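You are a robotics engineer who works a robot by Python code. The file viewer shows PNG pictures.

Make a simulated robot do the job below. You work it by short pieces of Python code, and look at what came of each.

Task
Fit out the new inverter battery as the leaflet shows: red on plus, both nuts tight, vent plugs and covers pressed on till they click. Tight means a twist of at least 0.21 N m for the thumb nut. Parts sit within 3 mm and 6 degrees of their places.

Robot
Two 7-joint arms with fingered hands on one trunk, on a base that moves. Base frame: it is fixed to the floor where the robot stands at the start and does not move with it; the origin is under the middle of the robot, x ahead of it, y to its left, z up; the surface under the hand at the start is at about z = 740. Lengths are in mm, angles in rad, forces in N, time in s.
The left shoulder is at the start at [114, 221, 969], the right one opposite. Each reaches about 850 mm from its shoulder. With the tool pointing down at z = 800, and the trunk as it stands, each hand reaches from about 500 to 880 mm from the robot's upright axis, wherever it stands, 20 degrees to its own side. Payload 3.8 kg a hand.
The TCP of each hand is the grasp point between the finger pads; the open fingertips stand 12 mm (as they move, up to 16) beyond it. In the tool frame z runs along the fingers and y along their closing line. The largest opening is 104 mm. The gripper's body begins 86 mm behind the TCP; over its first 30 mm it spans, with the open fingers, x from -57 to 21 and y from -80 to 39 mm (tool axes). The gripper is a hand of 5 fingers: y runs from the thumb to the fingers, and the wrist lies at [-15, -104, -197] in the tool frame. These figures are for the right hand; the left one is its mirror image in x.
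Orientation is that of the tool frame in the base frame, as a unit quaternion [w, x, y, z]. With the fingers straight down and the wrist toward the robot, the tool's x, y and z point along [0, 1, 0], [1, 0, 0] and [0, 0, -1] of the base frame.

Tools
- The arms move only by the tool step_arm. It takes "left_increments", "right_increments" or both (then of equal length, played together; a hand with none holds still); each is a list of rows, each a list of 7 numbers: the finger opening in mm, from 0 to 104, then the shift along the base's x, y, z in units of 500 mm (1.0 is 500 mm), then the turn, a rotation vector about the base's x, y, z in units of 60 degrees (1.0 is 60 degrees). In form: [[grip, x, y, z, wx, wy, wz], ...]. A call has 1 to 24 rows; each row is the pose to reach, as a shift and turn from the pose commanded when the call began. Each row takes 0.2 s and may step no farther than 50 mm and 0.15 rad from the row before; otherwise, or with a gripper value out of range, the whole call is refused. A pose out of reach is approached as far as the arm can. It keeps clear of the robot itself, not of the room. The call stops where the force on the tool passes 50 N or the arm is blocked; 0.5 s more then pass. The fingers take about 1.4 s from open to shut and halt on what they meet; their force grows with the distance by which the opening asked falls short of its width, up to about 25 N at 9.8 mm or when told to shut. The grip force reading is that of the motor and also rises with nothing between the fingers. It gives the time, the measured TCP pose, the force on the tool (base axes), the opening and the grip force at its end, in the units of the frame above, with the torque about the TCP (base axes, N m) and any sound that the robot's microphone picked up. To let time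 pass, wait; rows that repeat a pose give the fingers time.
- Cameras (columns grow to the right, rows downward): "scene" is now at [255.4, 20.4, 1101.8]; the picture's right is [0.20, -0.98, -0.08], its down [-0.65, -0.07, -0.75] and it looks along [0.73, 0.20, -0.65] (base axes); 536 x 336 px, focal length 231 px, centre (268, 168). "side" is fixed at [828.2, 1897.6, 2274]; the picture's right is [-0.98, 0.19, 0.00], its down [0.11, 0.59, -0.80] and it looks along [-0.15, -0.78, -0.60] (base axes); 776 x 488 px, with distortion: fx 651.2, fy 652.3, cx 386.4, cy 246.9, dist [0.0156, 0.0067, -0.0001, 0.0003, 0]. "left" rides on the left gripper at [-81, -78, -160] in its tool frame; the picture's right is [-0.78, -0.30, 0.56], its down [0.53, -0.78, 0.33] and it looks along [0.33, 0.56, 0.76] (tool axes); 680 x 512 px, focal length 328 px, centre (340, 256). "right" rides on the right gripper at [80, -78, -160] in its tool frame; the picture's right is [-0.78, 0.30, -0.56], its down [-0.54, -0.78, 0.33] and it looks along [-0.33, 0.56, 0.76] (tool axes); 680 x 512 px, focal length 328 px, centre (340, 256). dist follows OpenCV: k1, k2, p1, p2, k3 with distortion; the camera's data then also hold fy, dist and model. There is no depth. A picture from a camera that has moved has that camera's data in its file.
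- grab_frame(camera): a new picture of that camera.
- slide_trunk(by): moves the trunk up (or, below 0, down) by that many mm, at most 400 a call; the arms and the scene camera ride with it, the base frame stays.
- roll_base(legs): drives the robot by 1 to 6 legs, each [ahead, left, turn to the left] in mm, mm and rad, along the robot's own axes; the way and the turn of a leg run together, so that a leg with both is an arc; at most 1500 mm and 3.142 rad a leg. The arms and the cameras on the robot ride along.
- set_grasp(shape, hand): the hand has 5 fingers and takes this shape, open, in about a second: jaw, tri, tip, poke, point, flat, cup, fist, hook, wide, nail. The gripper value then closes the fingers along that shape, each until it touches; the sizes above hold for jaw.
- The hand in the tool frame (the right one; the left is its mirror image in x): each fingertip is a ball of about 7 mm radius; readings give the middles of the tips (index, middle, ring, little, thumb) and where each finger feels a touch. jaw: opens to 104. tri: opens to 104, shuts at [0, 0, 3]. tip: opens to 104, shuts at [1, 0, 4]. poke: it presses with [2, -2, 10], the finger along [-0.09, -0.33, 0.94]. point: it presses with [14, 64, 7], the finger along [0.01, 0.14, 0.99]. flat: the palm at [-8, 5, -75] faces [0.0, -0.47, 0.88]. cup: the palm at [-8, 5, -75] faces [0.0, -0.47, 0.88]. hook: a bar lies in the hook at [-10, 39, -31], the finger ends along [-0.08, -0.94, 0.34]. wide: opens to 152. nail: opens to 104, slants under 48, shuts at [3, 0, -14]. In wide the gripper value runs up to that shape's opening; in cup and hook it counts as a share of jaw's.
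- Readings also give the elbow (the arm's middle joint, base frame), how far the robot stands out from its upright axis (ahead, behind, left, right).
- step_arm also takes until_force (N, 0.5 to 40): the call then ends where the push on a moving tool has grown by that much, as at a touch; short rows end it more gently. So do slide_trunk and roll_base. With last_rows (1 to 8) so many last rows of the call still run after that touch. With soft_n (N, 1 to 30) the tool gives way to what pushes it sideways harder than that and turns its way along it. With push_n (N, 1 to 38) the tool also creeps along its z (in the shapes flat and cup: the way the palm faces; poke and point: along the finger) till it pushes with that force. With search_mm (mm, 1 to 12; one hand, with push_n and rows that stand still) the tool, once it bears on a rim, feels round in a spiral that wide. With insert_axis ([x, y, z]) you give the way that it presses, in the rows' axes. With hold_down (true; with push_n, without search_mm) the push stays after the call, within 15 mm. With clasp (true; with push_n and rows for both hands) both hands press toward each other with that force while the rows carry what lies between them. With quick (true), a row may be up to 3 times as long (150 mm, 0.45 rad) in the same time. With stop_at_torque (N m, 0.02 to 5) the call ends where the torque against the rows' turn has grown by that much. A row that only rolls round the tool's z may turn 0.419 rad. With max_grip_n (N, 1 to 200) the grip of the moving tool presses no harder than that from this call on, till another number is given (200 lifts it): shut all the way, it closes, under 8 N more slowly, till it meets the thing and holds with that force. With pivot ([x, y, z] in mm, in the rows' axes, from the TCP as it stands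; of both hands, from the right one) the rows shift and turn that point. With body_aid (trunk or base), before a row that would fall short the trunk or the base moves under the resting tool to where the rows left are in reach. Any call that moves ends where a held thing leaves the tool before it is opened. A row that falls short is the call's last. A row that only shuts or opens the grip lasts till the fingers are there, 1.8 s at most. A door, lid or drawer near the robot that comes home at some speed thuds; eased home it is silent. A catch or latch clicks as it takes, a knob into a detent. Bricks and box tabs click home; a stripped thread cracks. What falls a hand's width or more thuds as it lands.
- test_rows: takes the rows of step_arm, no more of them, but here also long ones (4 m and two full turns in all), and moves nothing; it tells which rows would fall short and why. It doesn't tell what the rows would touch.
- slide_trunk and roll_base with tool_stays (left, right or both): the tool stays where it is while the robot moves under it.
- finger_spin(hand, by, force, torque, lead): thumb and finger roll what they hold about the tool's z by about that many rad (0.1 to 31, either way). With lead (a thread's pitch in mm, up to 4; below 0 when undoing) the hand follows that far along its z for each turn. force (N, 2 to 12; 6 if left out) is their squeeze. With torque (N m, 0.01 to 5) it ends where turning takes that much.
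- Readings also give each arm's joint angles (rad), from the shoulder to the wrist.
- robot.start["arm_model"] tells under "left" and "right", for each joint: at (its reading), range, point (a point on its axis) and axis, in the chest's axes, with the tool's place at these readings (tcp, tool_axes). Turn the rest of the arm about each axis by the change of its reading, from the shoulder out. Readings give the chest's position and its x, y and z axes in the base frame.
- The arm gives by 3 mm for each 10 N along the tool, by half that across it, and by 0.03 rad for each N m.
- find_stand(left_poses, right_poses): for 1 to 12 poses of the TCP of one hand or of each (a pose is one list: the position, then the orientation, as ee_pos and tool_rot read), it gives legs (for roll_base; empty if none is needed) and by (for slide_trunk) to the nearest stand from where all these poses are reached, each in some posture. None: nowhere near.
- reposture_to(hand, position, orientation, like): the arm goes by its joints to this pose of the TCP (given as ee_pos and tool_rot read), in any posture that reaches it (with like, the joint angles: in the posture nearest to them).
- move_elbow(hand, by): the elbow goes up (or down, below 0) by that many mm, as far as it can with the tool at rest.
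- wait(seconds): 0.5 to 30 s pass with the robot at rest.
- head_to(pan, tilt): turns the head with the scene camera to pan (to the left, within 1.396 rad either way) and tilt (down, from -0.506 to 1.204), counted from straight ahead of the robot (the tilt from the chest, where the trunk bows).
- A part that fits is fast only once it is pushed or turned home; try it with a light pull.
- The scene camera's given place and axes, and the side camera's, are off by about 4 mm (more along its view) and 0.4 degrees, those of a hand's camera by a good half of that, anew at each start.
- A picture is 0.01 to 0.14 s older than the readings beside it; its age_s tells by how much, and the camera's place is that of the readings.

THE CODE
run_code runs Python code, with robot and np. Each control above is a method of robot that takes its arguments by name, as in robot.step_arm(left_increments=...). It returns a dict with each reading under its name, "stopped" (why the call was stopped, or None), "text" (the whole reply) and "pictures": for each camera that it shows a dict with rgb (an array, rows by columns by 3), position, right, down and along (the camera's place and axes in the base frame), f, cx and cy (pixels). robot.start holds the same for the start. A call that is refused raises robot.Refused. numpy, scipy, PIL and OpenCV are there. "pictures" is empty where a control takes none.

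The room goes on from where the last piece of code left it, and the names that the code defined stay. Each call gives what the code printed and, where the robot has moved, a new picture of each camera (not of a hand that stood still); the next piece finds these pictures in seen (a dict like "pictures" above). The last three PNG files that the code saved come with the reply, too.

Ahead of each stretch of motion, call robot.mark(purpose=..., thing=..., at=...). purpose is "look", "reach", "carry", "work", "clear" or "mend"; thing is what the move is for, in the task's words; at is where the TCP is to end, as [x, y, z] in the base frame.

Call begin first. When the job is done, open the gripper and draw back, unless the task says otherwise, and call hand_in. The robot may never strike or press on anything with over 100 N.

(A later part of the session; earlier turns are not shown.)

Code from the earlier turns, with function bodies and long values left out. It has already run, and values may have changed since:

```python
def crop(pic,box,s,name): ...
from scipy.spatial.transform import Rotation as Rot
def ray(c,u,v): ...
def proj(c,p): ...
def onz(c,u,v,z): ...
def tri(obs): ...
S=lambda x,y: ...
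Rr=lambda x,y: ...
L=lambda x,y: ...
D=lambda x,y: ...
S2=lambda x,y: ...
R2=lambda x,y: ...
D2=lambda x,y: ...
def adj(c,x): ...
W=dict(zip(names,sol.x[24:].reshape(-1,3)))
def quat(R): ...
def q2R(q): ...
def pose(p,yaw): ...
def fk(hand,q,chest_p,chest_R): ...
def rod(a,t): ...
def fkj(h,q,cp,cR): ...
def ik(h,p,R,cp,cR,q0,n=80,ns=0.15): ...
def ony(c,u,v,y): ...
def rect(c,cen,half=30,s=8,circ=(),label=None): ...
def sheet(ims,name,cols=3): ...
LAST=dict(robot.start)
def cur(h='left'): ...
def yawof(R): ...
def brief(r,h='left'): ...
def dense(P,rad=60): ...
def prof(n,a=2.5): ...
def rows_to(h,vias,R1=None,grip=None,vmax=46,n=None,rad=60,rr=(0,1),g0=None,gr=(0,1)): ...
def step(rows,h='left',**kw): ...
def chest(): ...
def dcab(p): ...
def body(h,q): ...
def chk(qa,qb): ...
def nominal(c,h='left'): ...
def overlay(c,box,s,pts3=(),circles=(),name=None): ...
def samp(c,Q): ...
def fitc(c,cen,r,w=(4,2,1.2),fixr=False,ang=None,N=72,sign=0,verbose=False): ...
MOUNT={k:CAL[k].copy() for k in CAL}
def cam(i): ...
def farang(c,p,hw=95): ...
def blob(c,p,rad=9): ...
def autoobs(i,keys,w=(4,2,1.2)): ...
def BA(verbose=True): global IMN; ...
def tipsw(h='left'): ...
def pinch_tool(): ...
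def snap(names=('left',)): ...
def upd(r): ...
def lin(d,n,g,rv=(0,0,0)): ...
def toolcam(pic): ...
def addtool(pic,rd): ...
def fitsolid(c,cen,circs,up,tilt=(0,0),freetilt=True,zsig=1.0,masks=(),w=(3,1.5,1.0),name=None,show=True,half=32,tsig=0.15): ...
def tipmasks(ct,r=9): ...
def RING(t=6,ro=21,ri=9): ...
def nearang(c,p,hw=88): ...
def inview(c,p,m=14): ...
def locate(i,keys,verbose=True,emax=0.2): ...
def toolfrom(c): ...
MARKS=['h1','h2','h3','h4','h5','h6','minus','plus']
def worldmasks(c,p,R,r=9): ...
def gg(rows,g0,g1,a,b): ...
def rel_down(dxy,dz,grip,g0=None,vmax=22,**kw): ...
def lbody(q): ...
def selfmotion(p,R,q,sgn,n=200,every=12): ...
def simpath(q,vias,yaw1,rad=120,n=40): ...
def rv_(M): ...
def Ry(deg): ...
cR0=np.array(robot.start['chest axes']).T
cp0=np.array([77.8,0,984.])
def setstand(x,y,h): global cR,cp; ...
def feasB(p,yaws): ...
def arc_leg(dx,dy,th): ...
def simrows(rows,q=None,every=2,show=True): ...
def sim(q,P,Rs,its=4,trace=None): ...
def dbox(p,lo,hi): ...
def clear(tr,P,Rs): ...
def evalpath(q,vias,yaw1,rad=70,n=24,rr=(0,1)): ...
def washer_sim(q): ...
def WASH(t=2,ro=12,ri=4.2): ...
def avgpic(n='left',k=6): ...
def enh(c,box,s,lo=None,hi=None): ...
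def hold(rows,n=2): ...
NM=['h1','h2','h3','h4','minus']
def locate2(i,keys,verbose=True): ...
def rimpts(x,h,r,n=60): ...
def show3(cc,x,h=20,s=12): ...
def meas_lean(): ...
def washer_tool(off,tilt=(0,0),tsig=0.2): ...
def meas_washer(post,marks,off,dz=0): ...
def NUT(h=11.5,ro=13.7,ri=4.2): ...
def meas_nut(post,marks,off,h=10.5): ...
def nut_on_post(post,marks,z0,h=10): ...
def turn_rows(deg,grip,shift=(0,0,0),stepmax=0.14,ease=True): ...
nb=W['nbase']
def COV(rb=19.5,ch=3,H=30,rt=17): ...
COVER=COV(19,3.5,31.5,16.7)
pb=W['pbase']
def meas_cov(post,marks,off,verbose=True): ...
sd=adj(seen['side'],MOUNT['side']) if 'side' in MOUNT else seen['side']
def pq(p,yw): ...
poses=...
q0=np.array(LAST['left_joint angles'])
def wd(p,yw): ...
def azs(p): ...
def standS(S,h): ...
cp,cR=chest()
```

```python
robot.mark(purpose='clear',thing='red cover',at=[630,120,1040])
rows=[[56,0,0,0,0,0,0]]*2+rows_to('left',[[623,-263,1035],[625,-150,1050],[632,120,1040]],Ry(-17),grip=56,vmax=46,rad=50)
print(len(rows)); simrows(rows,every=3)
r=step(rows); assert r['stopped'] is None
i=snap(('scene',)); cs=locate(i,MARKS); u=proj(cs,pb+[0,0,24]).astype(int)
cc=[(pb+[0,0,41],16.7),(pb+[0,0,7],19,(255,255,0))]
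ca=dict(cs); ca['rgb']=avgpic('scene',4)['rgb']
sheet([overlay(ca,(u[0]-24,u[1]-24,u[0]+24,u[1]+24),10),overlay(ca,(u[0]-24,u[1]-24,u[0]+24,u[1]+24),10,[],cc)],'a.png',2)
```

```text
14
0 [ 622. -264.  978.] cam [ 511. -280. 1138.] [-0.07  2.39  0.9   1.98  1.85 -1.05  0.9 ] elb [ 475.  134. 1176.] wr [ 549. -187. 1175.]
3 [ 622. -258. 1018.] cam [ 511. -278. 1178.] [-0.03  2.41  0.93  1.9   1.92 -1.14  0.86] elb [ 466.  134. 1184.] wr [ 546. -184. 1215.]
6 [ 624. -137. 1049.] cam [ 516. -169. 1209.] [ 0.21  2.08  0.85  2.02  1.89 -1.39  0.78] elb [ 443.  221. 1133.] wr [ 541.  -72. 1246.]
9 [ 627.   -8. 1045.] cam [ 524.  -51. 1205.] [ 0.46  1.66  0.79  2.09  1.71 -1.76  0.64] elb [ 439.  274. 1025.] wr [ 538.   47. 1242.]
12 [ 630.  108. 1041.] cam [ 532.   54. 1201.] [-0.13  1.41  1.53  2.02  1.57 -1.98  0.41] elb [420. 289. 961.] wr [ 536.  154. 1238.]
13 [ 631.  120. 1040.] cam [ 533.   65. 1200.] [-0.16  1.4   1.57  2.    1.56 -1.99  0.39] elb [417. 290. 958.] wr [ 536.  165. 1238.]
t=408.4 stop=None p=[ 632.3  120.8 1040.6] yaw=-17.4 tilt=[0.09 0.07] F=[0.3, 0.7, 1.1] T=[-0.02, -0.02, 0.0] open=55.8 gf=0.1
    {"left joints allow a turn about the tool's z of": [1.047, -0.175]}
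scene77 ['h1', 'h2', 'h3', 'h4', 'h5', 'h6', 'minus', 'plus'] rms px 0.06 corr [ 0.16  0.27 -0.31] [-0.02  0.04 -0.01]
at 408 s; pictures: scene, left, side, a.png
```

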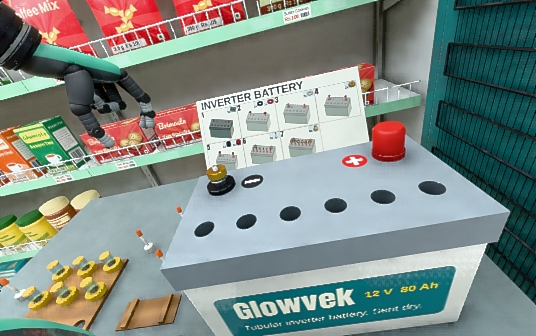

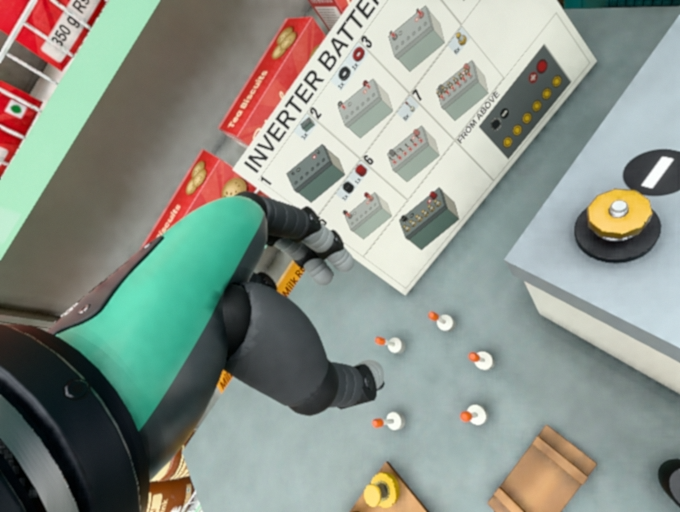

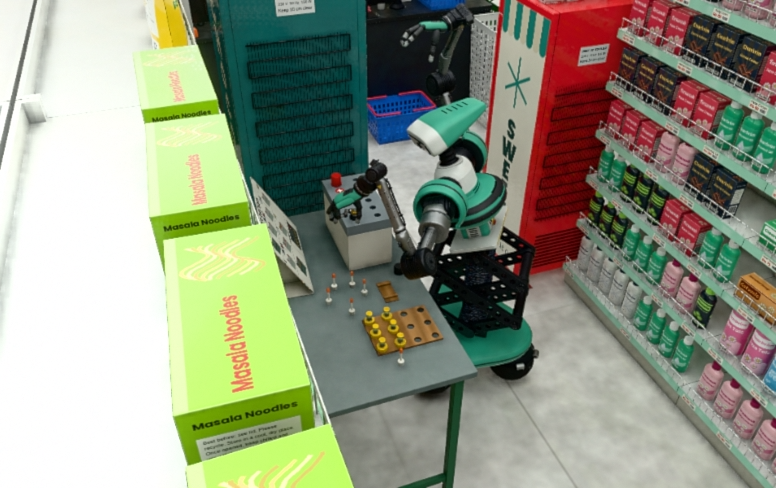

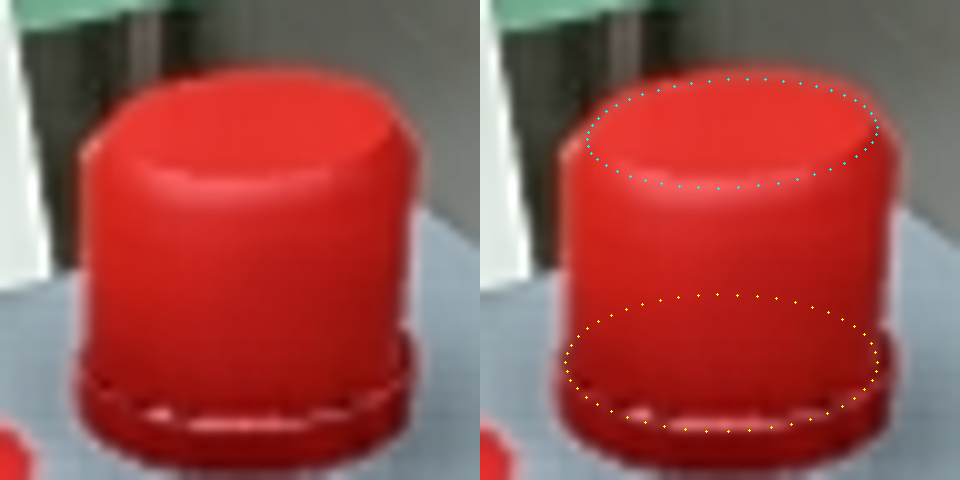

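```python
i,j=snap(('left','scene')); cl=locate2(i,['f2','f3','f4','f5','minus']); cs=locate(j,MARKS)
for n in ['f1','f2','f3','f4','f5']:
    u=blob(cl,W[n]); print(n,W[n],onz(cl,*u,W[n][2]))
u=blob(cl,W['f1']); us=blob(cs,W['f1']); print(tri([(cl,*u),(cs,*us)]))
x,y,h=LAST['robot x, y, heading']; leg=arc_leg(-152-x,-40-y,np.radians(-39)-h); print(leg)
robot.mark(purpose='reach',thing='black cover',at=[439.6,60.5,763.5])
r=upd(robot.roll_base(legs=[leg])); brief(r); print(r['robot x, y, heading'],r['left_elbow'],r['right_elbow'])
r=upd(robot.head_to(pan=0.95,tilt=0.12)); cp,cR=chest(); print(cp+cR@[39.6,221,0.2])
```

```text
left78 ['f2', 'f3', 'f4', 'f5', 'minus'] rms 0.34 corr [ 0.88  0.21 -0.37]
scene78 ['h1', 'h2', 'h3', 'h4', 'h5', 'h6', 'minus', 'plus'] rms px 0.06 corr [ 0.15  0.27 -0.31] [-0.01  0.04 -0.01]
f1 [642.8 252.  799.3] [641.92 251.42 799.3 ]
f2 [583.68 161.46 799.34] [583.97 161.67 799.34]
f3 [619.98 110.63 799.33] [620.19 110.73 799.33]
f4 [685.   110.7  799.56] [685.12 110.69 799.56]
f5 [713.19 184.38 799.56] [713.13 184.15 799.56]
(array([642.06, 251.61, 798.84]), [0.0, 0.0])
[-243.62162425013076, -66.76510932422585, -0.19667840827778849]
t=410.9 stop=None p=[ 427.5   90.3 1041.7] yaw=-28.5 tilt=[0.14 0.22] F=[0.7, -1.2, 0.7] T=[0.04, 0.01, -0.01] open=55.8 gf=0.2
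[-153.8, -41.3, -0.684] [254.1, 296.4, 954.0] [-165.5, -450.5, 1214.3]
[ 70.39  64.07 978.58]
at 412 s; pictures: scene, right, left, side
```

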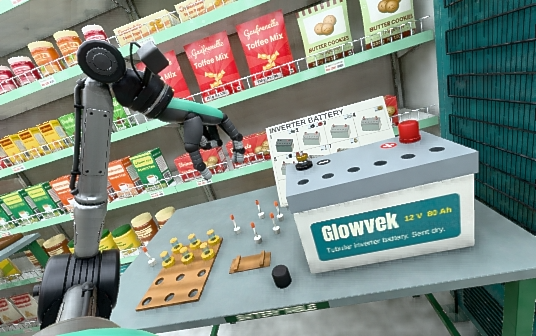

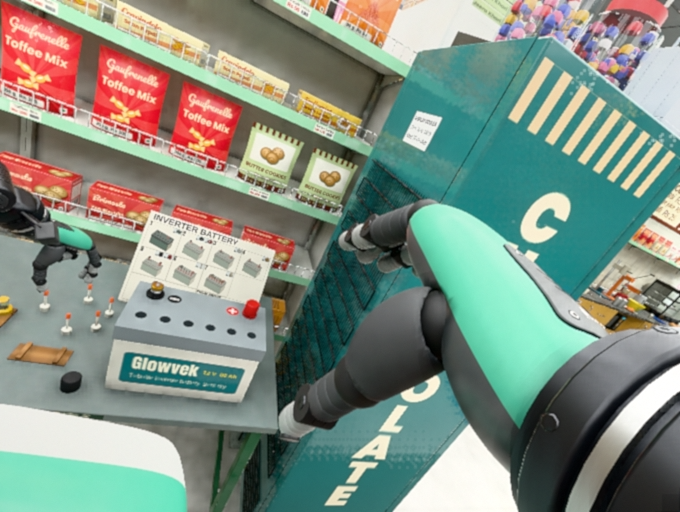

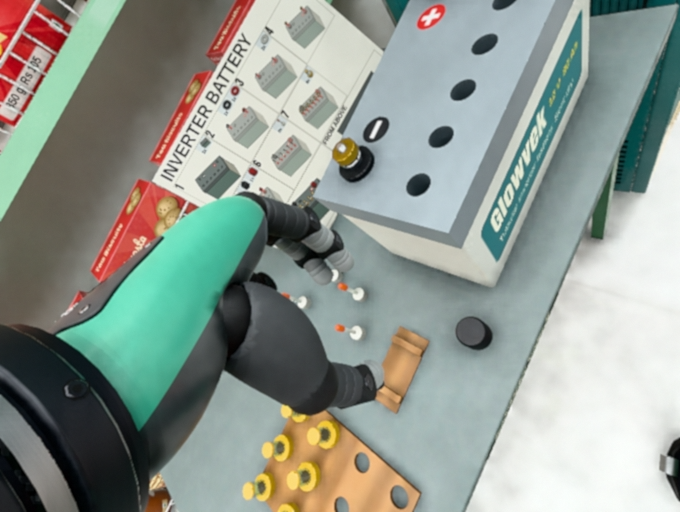

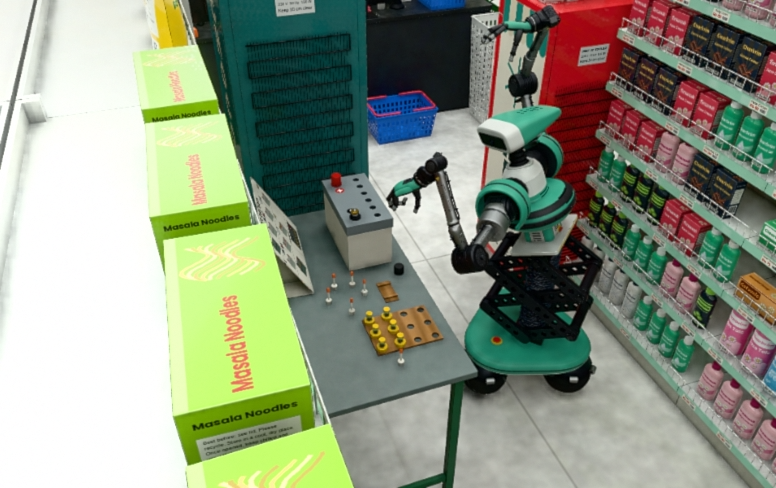

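```python
W['f1']=np.array([642.0,251.55,799.3])
i,j=snap(('left','scene')); cl=locate(i,['h1','h2','h3','h4','minus','plus']); cs=locate(j,MARKS)
print('corner',onz(cl,462,247,943.3),onz(cl,313,196,943.3))
x1,e1,a=fitsolid(cl,[439.6,60.5,771.7],COVER,[0,0,1],zsig=0.05,half=34,w=(2,1.2,0.8),freetilt=False); print(x1,e1); a.save('a.png')
rows=rows_to('left',[[432,80,960],[x1[0],x1[1]+2,850],[x1[0],x1[1],792]],Ry(-28),grip=56,vmax=40,rad=60); print(len(rows)); simrows(rows,every=2)
print(robot.test_rows(left_increments=rows)['text'][:300])
```

```text
left79 ['h1', 'h2', 'h3', 'h4', 'minus'] rms px 0.06 corr [ 0.6  -0.27 -0.3 ] [ 0.01  0.05 -0.11]
no marks scene79
corner [431.84   6.12 943.3 ] [622.53  27.01 943.3 ]
[439.16  62.   771.7   -0.    -0.  ] 0.05907632903059771
9
0 [ 426.   88. 1032.] cam [ 319.   54. 1192.] [-0.06  1.37  1.45  2.03  1.53 -1.99  0.38] elb [248. 296. 949.] wr [ 341.  151. 1229.]
2 [430.  80. 971.] cam [ 323.   45. 1131.] [-0.11  1.2   1.38  2.17  1.46 -1.89  0.36] elb [225. 303. 907.] wr [ 345.  142. 1169.]
4 [434.  70. 899.] cam [ 327.   35. 1059.] [-0.19  1.03  1.27  2.3   1.33 -1.75  0.33] elb [192. 306. 866.] wr [ 349.  132. 1097.]
6 [438.  62. 827.] cam [330.  27. 986.] [-0.27  0.87  1.14  2.36  1.18 -1.58  0.29] elb [153. 307. 836.] wr [ 352.  124. 1024.]
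8 [438.  61. 792.] cam [330.  26. 951.] [-0.32  0.8   1.07  2.38  1.1  -1.49  0.26] elb [133. 307. 826.] wr [352. 123. 989.]
8 [438.  61. 792.] cam [330.  26. 951.] [-0.32  0.8   1.07  2.38  1.1  -1.49  0.26] elb [133. 307. 826.] wr [352. 123. 989.]
every row is in reach
left fingertips at the last pose, as now bent (base frame): [[465.0, 37.0, 787.0], [473.0, 52.0, 787.0], [444.0, 87.0, 846.0], [447.0, 97.0, 853.0], [406.0, 78.0, 788.0]]
at 412 s; pictures: scene, side, a.png
```

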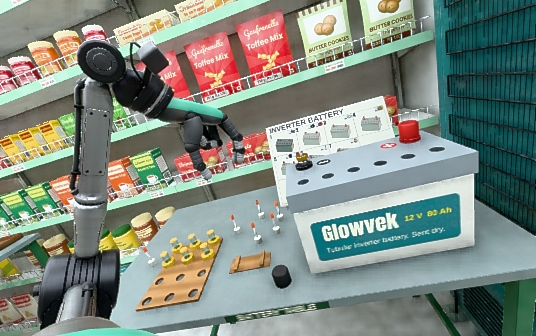

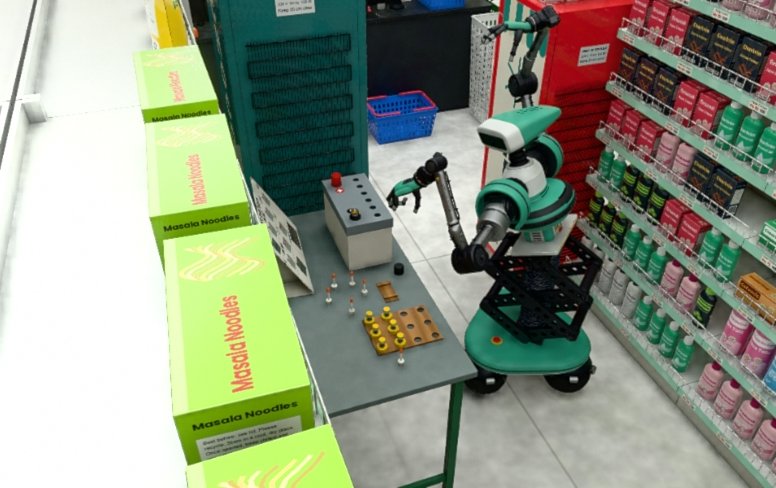

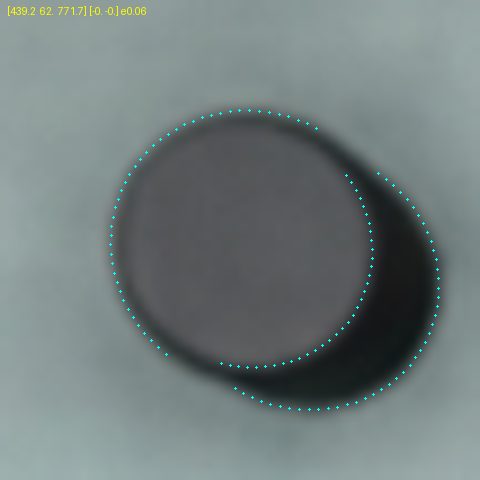

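```python
bc=x1[:3].copy()
rows=rows_to('left',[[430,84,950],[bc[0]-2,bc[1]+6,850],[bc[0],bc[1],815],[bc[0],bc[1],790]],Ry(-24),grip=54,g0=56,vmax=36,rad=50)
r=step(hold(rows,2)); assert r['stopped'] is None
i=snap(('left',)); cl=cam(i); p,R=toolfrom(cl)
x1,e1,a=fitsolid(cl,bc,COVER,[0,0,1],masks=worldmasks(cl,p,R,8.5),zsig=0.05,half=34,w=(3,1.5,1),freetilt=False)
print(x1,e1,'tool',R.T@(x1[:3]-p)); a.save('a.png')
```

```text
t=414.5 stop=None p=[437.4  61.4 788.4] yaw=-24.3 tilt=[0.19 0.12] F=[-0.6, 0.4, 0.1] T=[0.0, 0.0, -0.03] open=54.1 gf=0.1
    {'left_mean force': [0.39, 0.14, -0.62], 'right_mean force': [-0.32, -0.31, 0.11], "left joints allow a turn about the tool's z of": [3.491, -1.222]}
[437.86  58.96 771.69   0.    -0.  ] 0.21936140016866343 tool [-0.51  1.24 15.09]
at 415 s; pictures: scene, left, side, a.png
```

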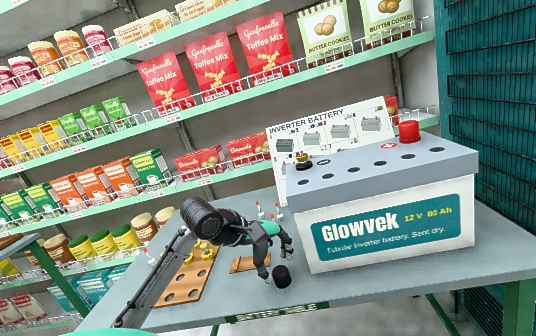

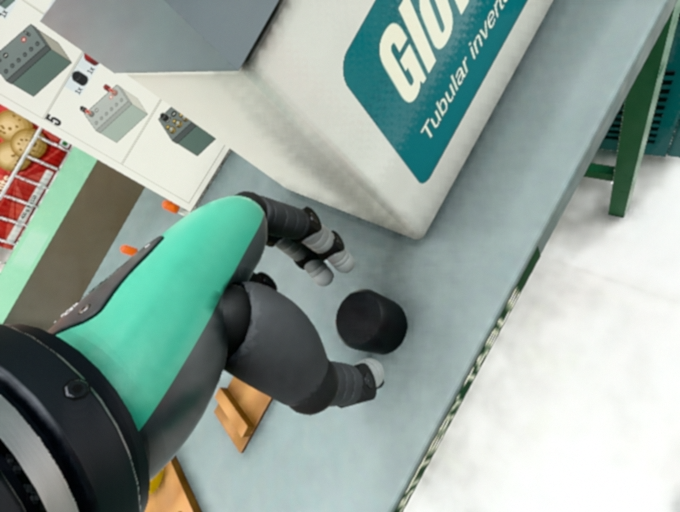

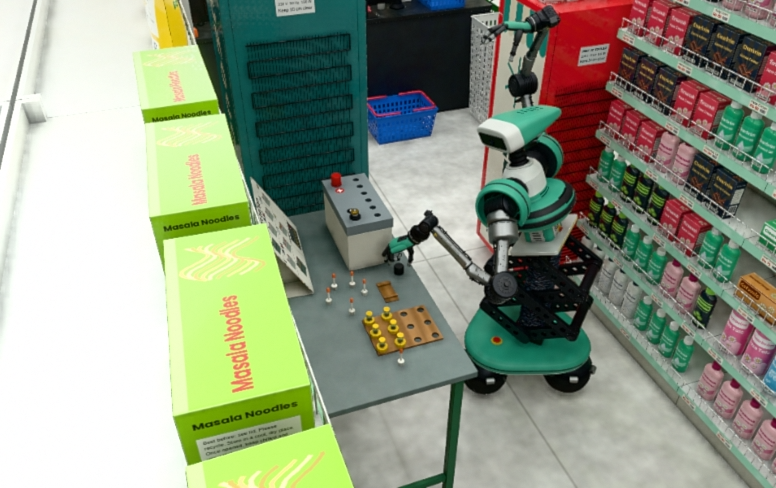

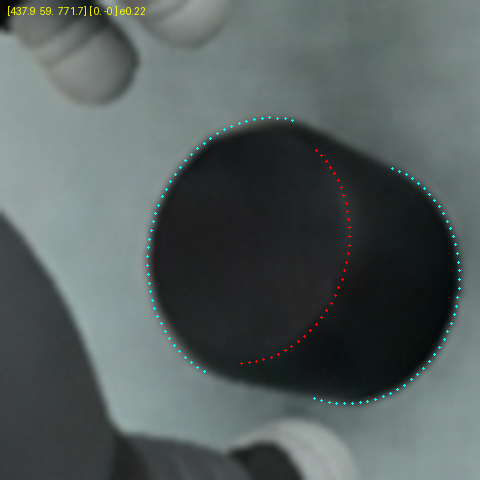

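```python
d=(R@np.array([-0.5,0.7,0]))[:2]
r=rel_down(d,-24.5,52,g0=54,vmax=11); assert r['stopped'] is None
r=step([[0,0,0,0,0,0,0]]*2,max_grip_n=20); print(r['left_fingertips'], r.get('left_touch'))
assert r['left_grip_force']>8 and r['left_opening']>26
robot.mark(purpose='carry',thing='black cover to the minus post',at=[nb[0],nb[1],977])
rows=rows_to('left',[[438,66,810],[440,82,950],[490,60,1050],[nb[0],nb[1],1055],[nb[0],nb[1],1012]],Ry(-24),grip=0,vmax=40,rad=60); print(len(rows)); simrows(rows,every=3)
r=step(hold(rows,2)); print(r['left_fingertips'], r.get('left_touch'),r['left_joint angles'])
i,j=snap(('left','scene')); cl=locate(i,NM); p,R=toolfrom(cl)
def meas_cov1(post,marks,off):
    i=snap(('left',)); cl=locate(i,marks,verbose=False); p,R=toolfrom(cl); g=p+R@off
    tips=np.array(LAST['left_fingertips'])[[0,1,4]]@R.T+p
    mk=lambda c,r:[tuple(proj(c,a))+(r*c['f']/((a-c['position'])@c['along']),) for a in tips]
    x1,e1,a=fitsolid(cl,g,COVER,[0,0,1],masks=mk(cl,8.5),zsig=0.05,half=34,w=(2,1.2,0.8),tsig=0.04)
    bot=x1[:3]+Rot.from_rotvec([x1[3],x1[4],0]).apply([0,0,-31.5]); a.save('a.png')
    print('tcp',p,'top',x1[:3],'tilt',np.degrees(x1[3:]),'tool',R.T@(x1[:3]-p),'d(top)',(W[post]-x1[:3])[:2],'d(bottom)',(W[post]-bot)[:2],'e',e1); return (W[post]-bot)[:2],p
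dh,p=meas_cov1('nbase',NM,np.array([0.1,0,-7.6]))
```

```text
t=415.7 stop=None p=[438.3  59.8 764.5] yaw=-24.3 tilt=[0.19 0.12] F=[-0.8, 0.5, 0.0] T=[0.03, -0.02, 0.01] open=53.1 gf=0.1
    {"left joints allow a turn about the tool's z of": [3.665, -1.396]}
t=417.7 stop=None p=[438.2  59.8 764.5] yaw=-24.3 tilt=[0.19 0.12] F=[-0.6, 0.5, 0.1] T=[0.02, 0.01, 0.01] open=27.1 gf=19.7
    {'left_mean force': [-0.03, 0.02, -0.14], 'left_touch': [[-7.3, 14.3, 3.8], [8.0, 16.0, 3.0], None, None, [1.2, -20.5, 3.4]], 'right_mean force': [-0.19, -0.09, 0.05], "left joints allow a turn about the tool's z of": [3.665, -1.396]}
[[-9.3, 18.5, 4.4], [8.3, 20.9, 4.7], [25.6, -6.7, -62.0], [35.5, -7.2, -68.3], [0.2, -24.9, 2.8]] [[-7.3, 14.3, 3.8], [8.0, 16.0, 3.0], None, None, [1.2, -20.5, 3.4]]
14
0 [437.  61. 775.] cam [333.  19. 935.] [-0.29  0.75  1.    2.4   1.   -1.49  0.31] elb [125. 301. 814.] wr [348. 117. 972.]
3 [438.  73. 873.] cam [ 333.   31. 1033.] [-0.17  0.95  1.2   2.33  1.23 -1.73  0.36] elb [180. 302. 847.] wr [ 349.  129. 1071.]
6 [456.  74. 982.] cam [ 351.   32. 1142.] [-0.06  1.28  1.29  2.09  1.4  -1.87  0.42] elb [241. 297. 925.] wr [ 367.  130. 1179.]
9 [ 522.   29. 1051.] cam [ 418.  -13. 1211.] [-0.09  1.66  1.22  1.71  1.48 -1.73  0.41] elb [ 278.  267. 1022.] wr [ 433.   85. 1248.]
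12 [ 584.  -27. 1022.] cam [ 479.  -69. 1182.] [-0.24  1.83  1.13  1.53  1.51 -1.49  0.42] elb [ 297.  235. 1054.] wr [ 494.   29. 1219.]
13 [ 584.  -27. 1012.] cam [ 479.  -69. 1172.] [-0.25  1.81  1.12  1.56  1.49 -1.48  0.43] elb [ 296.  238. 1049.] wr [ 494.   29. 1209.]
t=421.0 stop=None p=[ 585.8  -26.2 1010.8] yaw=-23.8 tilt=[0. 0.] F=[0.5, -0.3, -0.6] T=[0.0, 0.0, -0.03] open=27.1 gf=20.1
    {'left_mean force': [-0.17, -0.57, -0.39], 'left_touch': [[-7.1, 15.2, 4.0], [7.8, 16.1, 3.6], None, None, [0.7, -19.8, 3.3]], 'right_mean force': [-0.19, -0.26, -0.54], "left joints allow a turn about the tool's z of": [1.571, -1.92]}
[[-9.2, 17.9, 4.4], [8.3, 20.9, 4.7], [24.5, -4.3, -65.5], [36.1, -6.3, -69.7], [0.2, -24.9, 2.8]] [[-7.1, 15.2, 4.0], [7.8, 16.1, 3.6], None, None, [0.7, -19.8, 3.3]] [-0.237, 1.813, 1.115, 1.552, 1.494, -1.482, 0.433]
left81 ['h1', 'h2', 'h3', 'h4', 'minus'] rms px 0.05 corr [-0.09  0.18 -0.59] [-0.03 -0.02 -0.06]
tcp [ 584.72  -25.17 1011.33] top [ 584.86  -22.39 1018.94] tilt [-1.35  1.74] tool [ 2.61 -0.98 -7.6 ] d(top) [-0.28 -4.16] d(bottom) [ 0.67 -3.42] e 0.17498302144269884
at 421 s; pictures: scene, left, side, a.png
```

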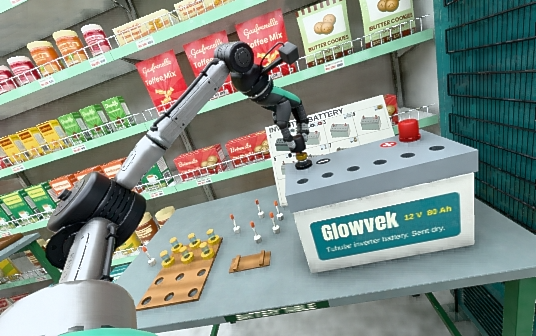

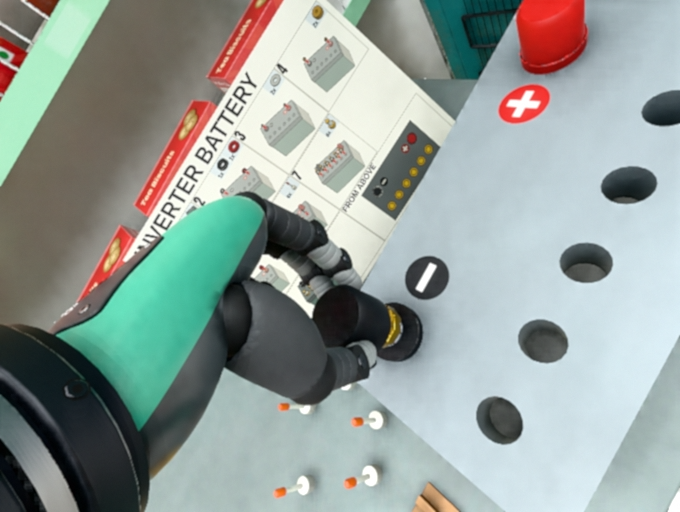

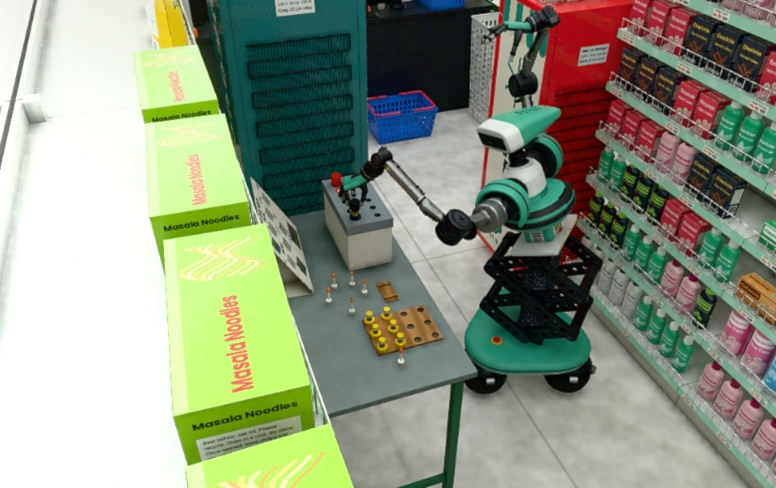

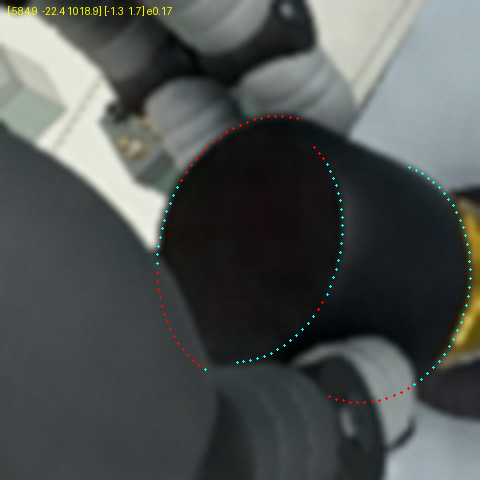

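```python
d=np.array([0.5,-3.7])
rows=[[0,d[0]/500*f,d[1]/500*f,z/500,0,0,0] for f,z in ((0.5,-2),(1,-5),(1,-8),(1,-10))]
r=step(rows); dh,p=meas_cov1('nbase',NM,np.array([2.6,-1,-7.6]))
```

```text
t=422.2 stop=None p=[ 585.7  -28.7 1003.1] yaw=-23.8 tilt=[-0.03 -0.16] F=[-0.3, 0.6, -0.4] T=[-0.01, -0.02, -0.02] open=27.1 gf=19.9
    {'left_touch': [[-6.9, 14.9, 4.6], [8.4, 16.0, 3.7], None, None, [0.4, -20.2, 3.2]], "left joints allow a turn about the tool's z of": [1.571, -1.92]}
tcp [ 585.26  -28.11 1002.35] top [ 584.87  -25.18 1009.95] tilt [-2.18  3.13] tool [ 2.53 -1.51 -7.6 ] d(top) [-0.29 -1.36] d(bottom) [ 1.44 -0.17] e 0.40377982104642157
at 422 s; pictures: scene, left, side, a.png
```

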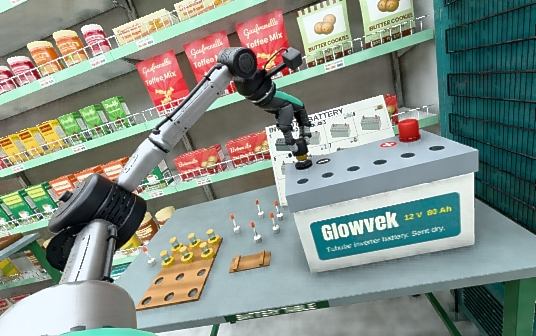

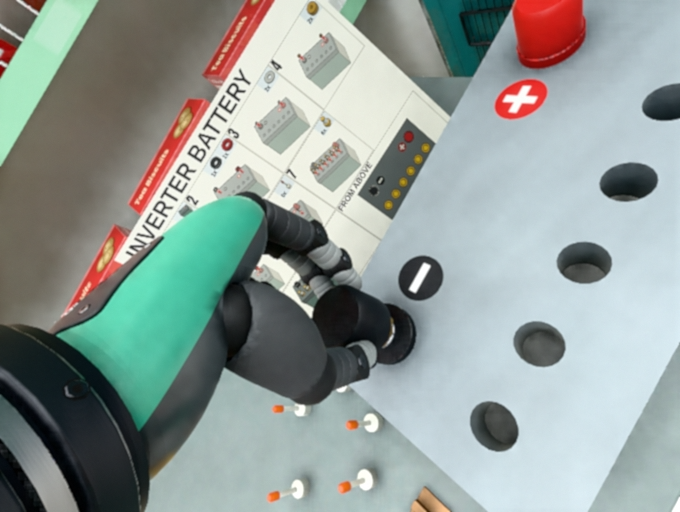

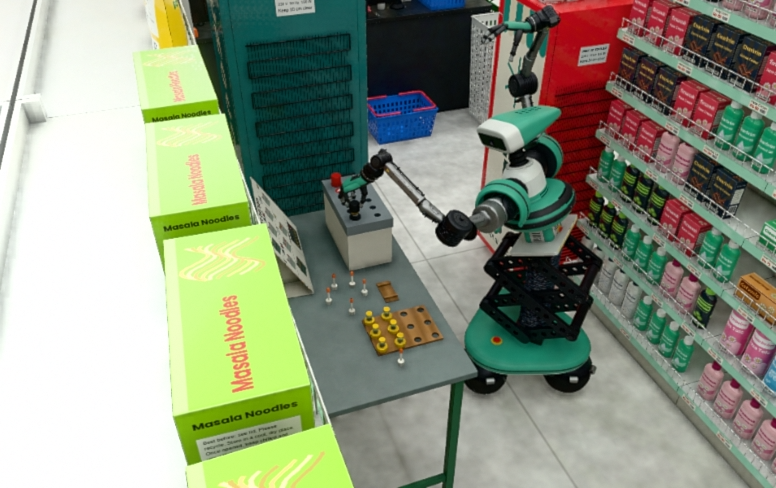

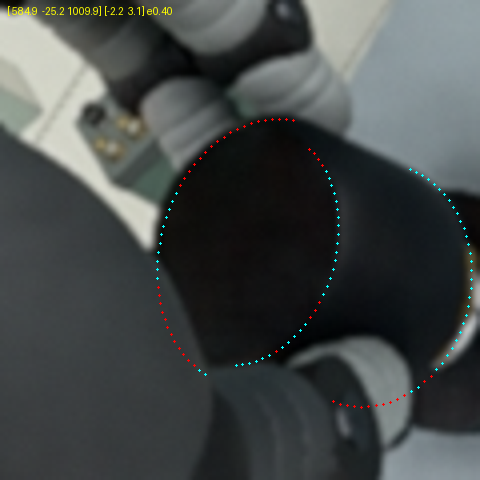

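```python
d=np.array([0.2,-0.6]); n=7
rows=[[0,d[0]/500*min(1,(k+1)/2),d[1]/500*min(1,(k+1)/2),-31*(k+1)/n/500,0,0,0] for k in range(n)]
r=step(rows,until_force=4); print(r['left_fingertips'], r.get('left_touch'))
dh,p=meas_cov1('nbase',NM,np.array([2.6,-1,-7.6]))
```

```text
t=424.2 stop=stopped in row 7 (left hand): the force on the tool changed by as much as was asked; the commanded pose now lies on the row's line, as far along as the tool got p=[585.4 -30.3 977.6] yaw=-23.8 tilt=[0.1  0.06] F=[-1.2, 2.7, -0.4] T=[0.04, 0.02, 0.0] open=26.4 gf=19.8
    {'left_touch': [[-6.6, 13.8, 3.9], [8.2, 15.8, 4.2], None, None, [0.1, -20.1, 2.7]], "left joints allow a turn about the tool's z of": [1.745, -1.92], 'heard': 'snap', 'stopped in row 7 (left hand)': "the force on the tool changed by as much as was asked; the commanded pose now lies on the row's line, as far along as the tool got"}
[[-9.2, 17.9, 4.4], [9.3, 19.8, 3.5], [25.3, -5.0, -66.7], [36.9, -5.8, -70.4], [-1.5, -25.1, 3.2]] [[-6.6, 13.8, 3.9], [8.2, 15.8, 4.2], None, None, [0.1, -20.1, 2.7]]
tcp [584.71 -29.22 978.06] top [584.19 -26.62 985.67] tilt [-2.95  3.17] tool [ 2.18 -1.52 -7.6 ] d(top) [0.4  0.07] d(bottom) [2.14 1.7 ] e 0.3146903290927067
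at 424 s; pictures: scene, left, side, a.png
```

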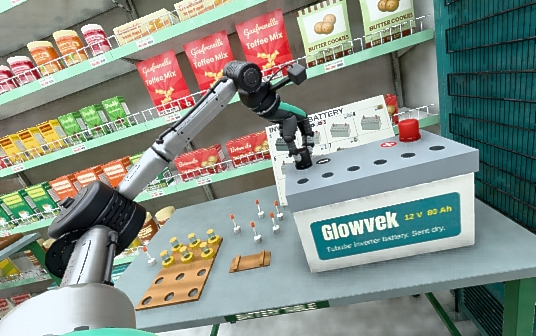

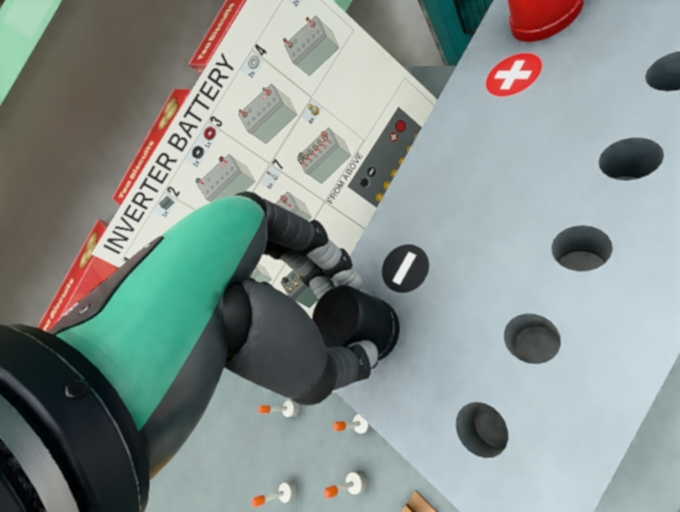

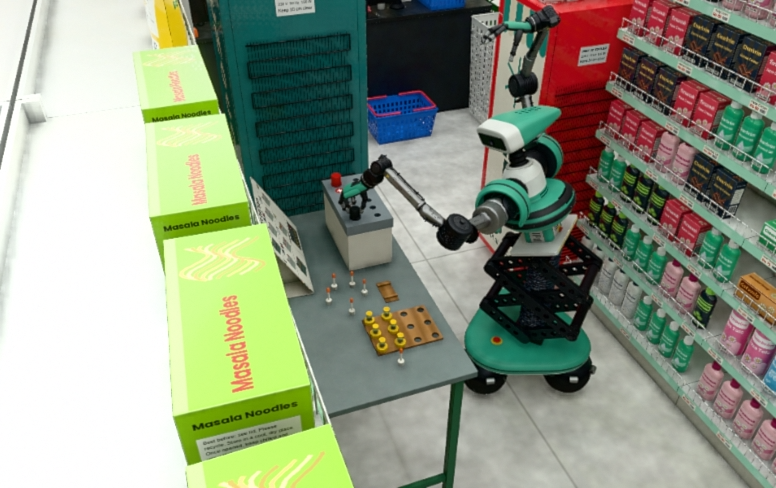

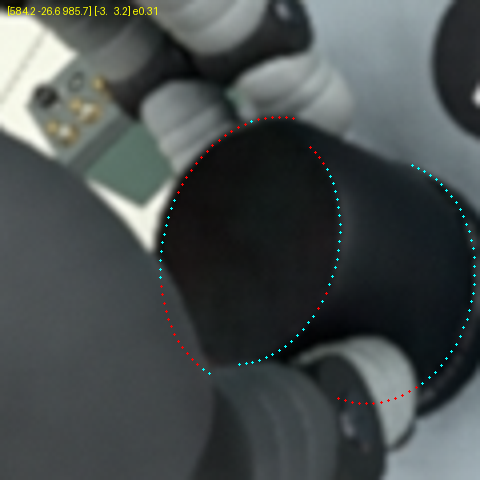

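```python
robot.mark(purpose='work',thing='black cover',at=[585,-29.5,978.5])
r=step(lin([0,0,4],4,0),until_force=2.5)
i=snap(('left',)); cl=locate(i,['h1','h2','h3','h4']); ca=dict(cl); ca['rgb']=avgpic('left',5)['rgb']
ims=[]
for n in ('h1','h2'):
    u=proj(cl,W[n]).astype(int); box=(u[0]-40,u[1]-40,u[0]+40,u[1]+40)
    c2=dict(ca); c2['rgb']=np.clip((ca['rgb'].astype(float)-30)*2.2,0,255).astype(np.uint8)
    ims.append(overlay(c2,box,6,[],[(W[n]-[0,0,dz],12.2,col) for dz,col in ((10,(255,0,0)),(20,(0,255,0)),(30,(0,128,255)))]))
    ims.append(overlay(c2,box,6))
old=cam('left57'); u=proj(old,W['f5']-[0,0,30]).astype(int); box=(u[0]-70,u[1]-70,u[0]+70,u[1]+70); f=W['f5']
ims.append(overlay(old,box,3.4,[],[(np.r_[f[:2],740.2],11),(np.r_[f[:2],753.2],11),(np.r_[f[:2],806],5),(np.r_[f[:2],786],5)]))
ims.append(overlay(old,box,3.4))
sheet(ims,'a.png',3)
```

```text
t=425.7 stop=stopped in row 4 (left hand): the force on the tool changed by as much as was asked; the commanded pose now lies on the row's line, as far along as the tool got p=[585.5 -30.2 977.7] yaw=-23.7 tilt=[-0.06  0.1 ] F=[-1.1, 0.7, -1.9] T=[0.03, 0.01, -0.01] open=26.4 gf=19.7
    {'left_touch': [[-7.3, 13.7, 4.5], [7.0, 15.9, 4.0], None, None, [0.5, -19.7, 2.8]], "left joints allow a turn about the tool's z of": [1.745, -1.92], 'stopped in row 4 (left hand)': "the force on the tool changed by as much as was asked; the commanded pose now lies on the row's line, as far along as the tool got"}
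left85 ['h1', 'h2', 'h3', 'h4'] rms px 0.06 corr [-0.31  1.18 -0.85] [-0.03 -0.01 -0.11]
at 426 s; pictures: scene, side, a.png
```

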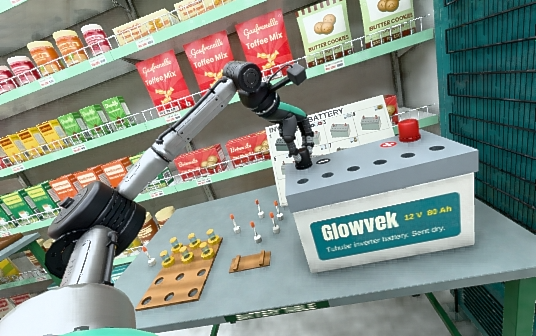

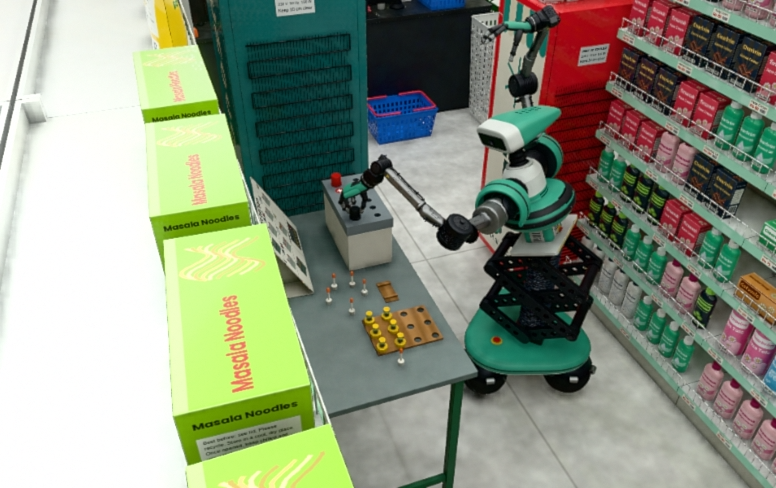

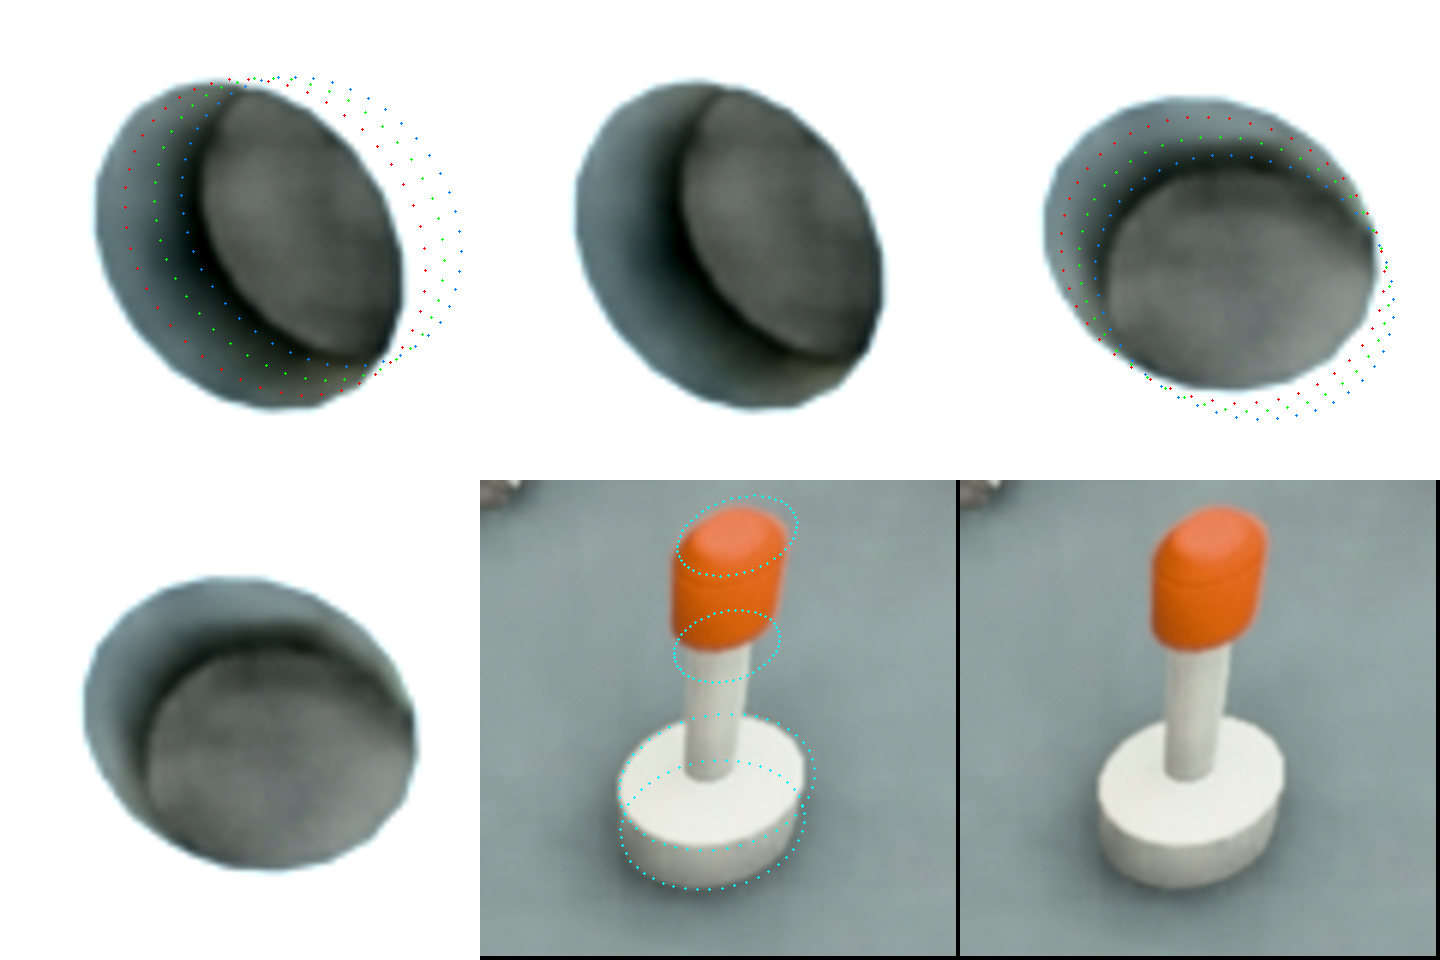

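```python
for k in ('left57','left58'):
    old=cam(k); out=[]
    for r_ in (10,10.5,11):
        for hh in (11,12,13,14):
            x1,e1,a=fitsolid(old,np.r_[W['f5'][:2],740.2+hh],[(0,r_,'near',150,0),(-hh,r_,'near',80,0)],[0,0,1],zsig=0.05,half=24,w=(2.5,1.2,0.8),freetilt=False)
            out.append((round(e1,3),r_,hh,x1[:3].round(1)))
    out.sort(key=lambda t:t[0]); print(k,out[:4])
cp,cR=chest(); q=np.array(LAST['left_joint angles'])
PLAN=[('f3','h6',-30,-30),('f4','h5',-28,-28),('f2','h4',-25,-25),('f5','h3',-15,-20),('f1','h2',-12,-15),('f6','h1',15,-10)]
prev=np.r_[nb[:2],1020]
for f,h,y1,y2 in PLAN:
    F=W[f]; H=W[h]
    q,s=evalpath(q,[[prev[0],prev[1],1020],[(prev[0]+F[0])/2,max(F[1]-40,80) if f!='f6' else 250,1010],[F[0],F[1],880],[F[0],F[1],802]],y1); print(f,s)
    q,s=evalpath(q,[[F[0],F[1],880],[530,80,1045],[H[0],H[1],1045],[H[0],H[1],967]],y2); print('  ',h,s); prev=H
```

```text
left57 [(np.float64(0.132), 10.5, 14, array([713.7, 184.7, 754.2])), (np.float64(0.149), 10.5, 13, array([713.8, 184.3, 753.2])), (np.float64(0.248), 10.5, 12, array([713.9, 183.8, 752.2])), (np.float64(0.299), 11, 13, array([714. , 183.8, 753.2]))]
left58 [(np.float64(0.131), 10.5, 14, array([713.3, 183.7, 754.2])), (np.float64(0.242), 10.5, 13, array([713.4, 183.3, 753.2])), (np.float64(0.33), 11, 14, array([713.3, 183.2, 754.2])), (np.float64(0.365), 10, 14, array([713.2, 184.3, 754.2]))]
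f3 err 0.3 elbowclr 197 camclr 71 jump 0.04 q [-0.3   1.32  0.93  1.58  1.39 -1.17 -0.05] elb [240. 298. 926.] len 334
   h6 err 0.0 elbowclr 197 camclr 71 jump 0.09 q [-0.55  2.41  1.14  1.38  1.59 -1.22  0.78] elb [ 332.   78. 1110.] len 664
f4 err 0.0 elbowclr 199 camclr 57 jump 0.07 q [-0.52  1.61  0.92  1.23  1.66 -0.97 -0.14] elb [284. 265. 984.] len 616
   h5 err 0.0 elbowclr 196 camclr 57 jump 0.08 q [-0.5   2.23  1.15  1.56  1.52 -1.28  0.82] elb [ 330.  127. 1098.] len 647
f2 err 0.0 elbowclr 174 camclr 116 jump 0.07 q [-0.25  1.1   1.06  1.71  1.25 -1.33 -0.05] elb [202. 307. 878.] len 589
   h4 err 0.0 elbowclr 174 camclr 116 jump 0.07 q [-0.43  2.08  1.15  1.7   1.48 -1.35  0.85] elb [ 322.  171. 1083.] len 571
f5 err 0.0 elbowclr 203 camclr 100 jump 0.08 q [-0.56  1.64  0.94  1.03  1.65 -0.96 -0.08] elb [289. 260. 988.] len 598
   h3 err 0.0 elbowclr 203 camclr 100 jump 0.09 q [-0.38  1.92  1.16  1.83  1.42 -1.46  0.89] elb [ 311.  209. 1061.] len 590
f1 err 0.0 elbowclr 189 camclr 171 jump 0.07 q [-0.24  1.23  1.04  1.34  1.23 -1.25 -0.08] elb [227. 302. 907.] len 592
   h2 err 0.0 elbowclr 189 camclr 171 jump 0.06 q [-0.32  1.78  1.17  1.93  1.37 -1.56  0.91] elb [ 297.  241. 1035.] len 543
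f6 err 0.0 elbowclr 167 camclr 191 jump 0.09 q [-0.08  1.01  1.62  1.11  0.71 -1.48 -0.35] elb [193. 304. 860.] len 720
   h1 err 0.0 elbowclr 167 camclr 190 jump 0.10 q [-0.21  1.63  1.13  2.    1.32 -1.67  0.9 ] elb [ 281.  266. 1007.] len 694
at 426 s; pictures: none, as the robot has not moved
```

```python
robot.mark(purpose='clear',thing='black cover',at=[590,20,1030])
rows=[[54,0,0,0,0,0,0]]*2+rows_to('left',[[585.5,-30,1015],[592,25,1030]],Ry(-28),grip=54,vmax=35,rad=25)
r=step(rows); assert r['stopped'] is None
r=upd(robot.set_grasp(shape='tip',hand='left'))
F=W['f3']; robot.mark(purpose='reach',thing='float',at=[F[0],F[1],802.5])
rows=rows_to('left',[[612,105,1010],[F[0],F[1]+2,900],[F[0]+.5,F[1]+.3,824]],Ry(-36),grip=30,g0=100,gr=(0,0.6),vmax=40,rad=60); print(len(rows))
r=step(hold(rows,2)); print(r['left_fingertips'])
def meas_float(f,show=True):
    i=snap(('left',)); cl=cam(i); p,R=toolfrom(cl); F=W[f]
    u=blob(cl,F,rad=9); t=onz(cl,*u,799.3)
    x1,e1,a=fitsolid(cl,np.r_[t[:2],754.2],[(0,10.5,'near',150,0),(-14,10.5,'near',80,0)],[0,0,1],masks=worldmasks(cl,p,R,9.5),zsig=0.05,half=45,w=(2.5,1.2,0.8),freetilt=False)
    # the float stands upright: its axis is where the two rays agree
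    ax,rs=None,None
    o=cl['position']; A=np.array([t-o,x1[:3]-o]); 
    print(f,'tcp',p,'tip',t,'base',x1[:3],'e',round(e1,2),'tool(tip)',R.T@(t-p),'tool(base)',R.T@(x1[:3]-p))
    if show: a.save('a.png')
    return t,x1[:3],p,R
t,b,p,R=meas_float('f3')
```

```text
t=428.4 stop=None p=[ 592.4   25.6 1030. ] yaw=-27.9 tilt=[0. 0.] F=[0.7, -0.4, 0.4] T=[0.01, 0.01, 0.0] open=54.0 gf=0.2
    {"left joints allow a turn about the tool's z of": [1.222, -2.094]}
9
t=432.1 stop=None p=[619.5 112.  824.8] yaw=-35.8 tilt=[0. 0.] F=[-0.4, 0.3, 0.3] T=[0.02, -0.02, -0.03] open=30.0 gf=0.1
    {'left_mean force': [0.26, -0.42, -0.36], 'right_mean force': [-0.48, 0.47, 0.13], "left joints allow a turn about the tool's z of": [1.396, -2.967]}
[[0.8, 21.1, 4.1], [9.5, -3.6, -47.0], [25.6, -6.4, -55.2], [36.1, -7.7, -62.7], [0.4, -21.5, 3.5]]
f3 tcp [618.52 111.39 822.54] tip [618.12 109.66 799.3 ] base [618.71 109.78 754.2 ] e 0.06 tool(tip) [-1.61  0.65 23.25] tool(base) [-1.11  0.96 68.35]
at 432 s; pictures: scene, left, side, a.png
```

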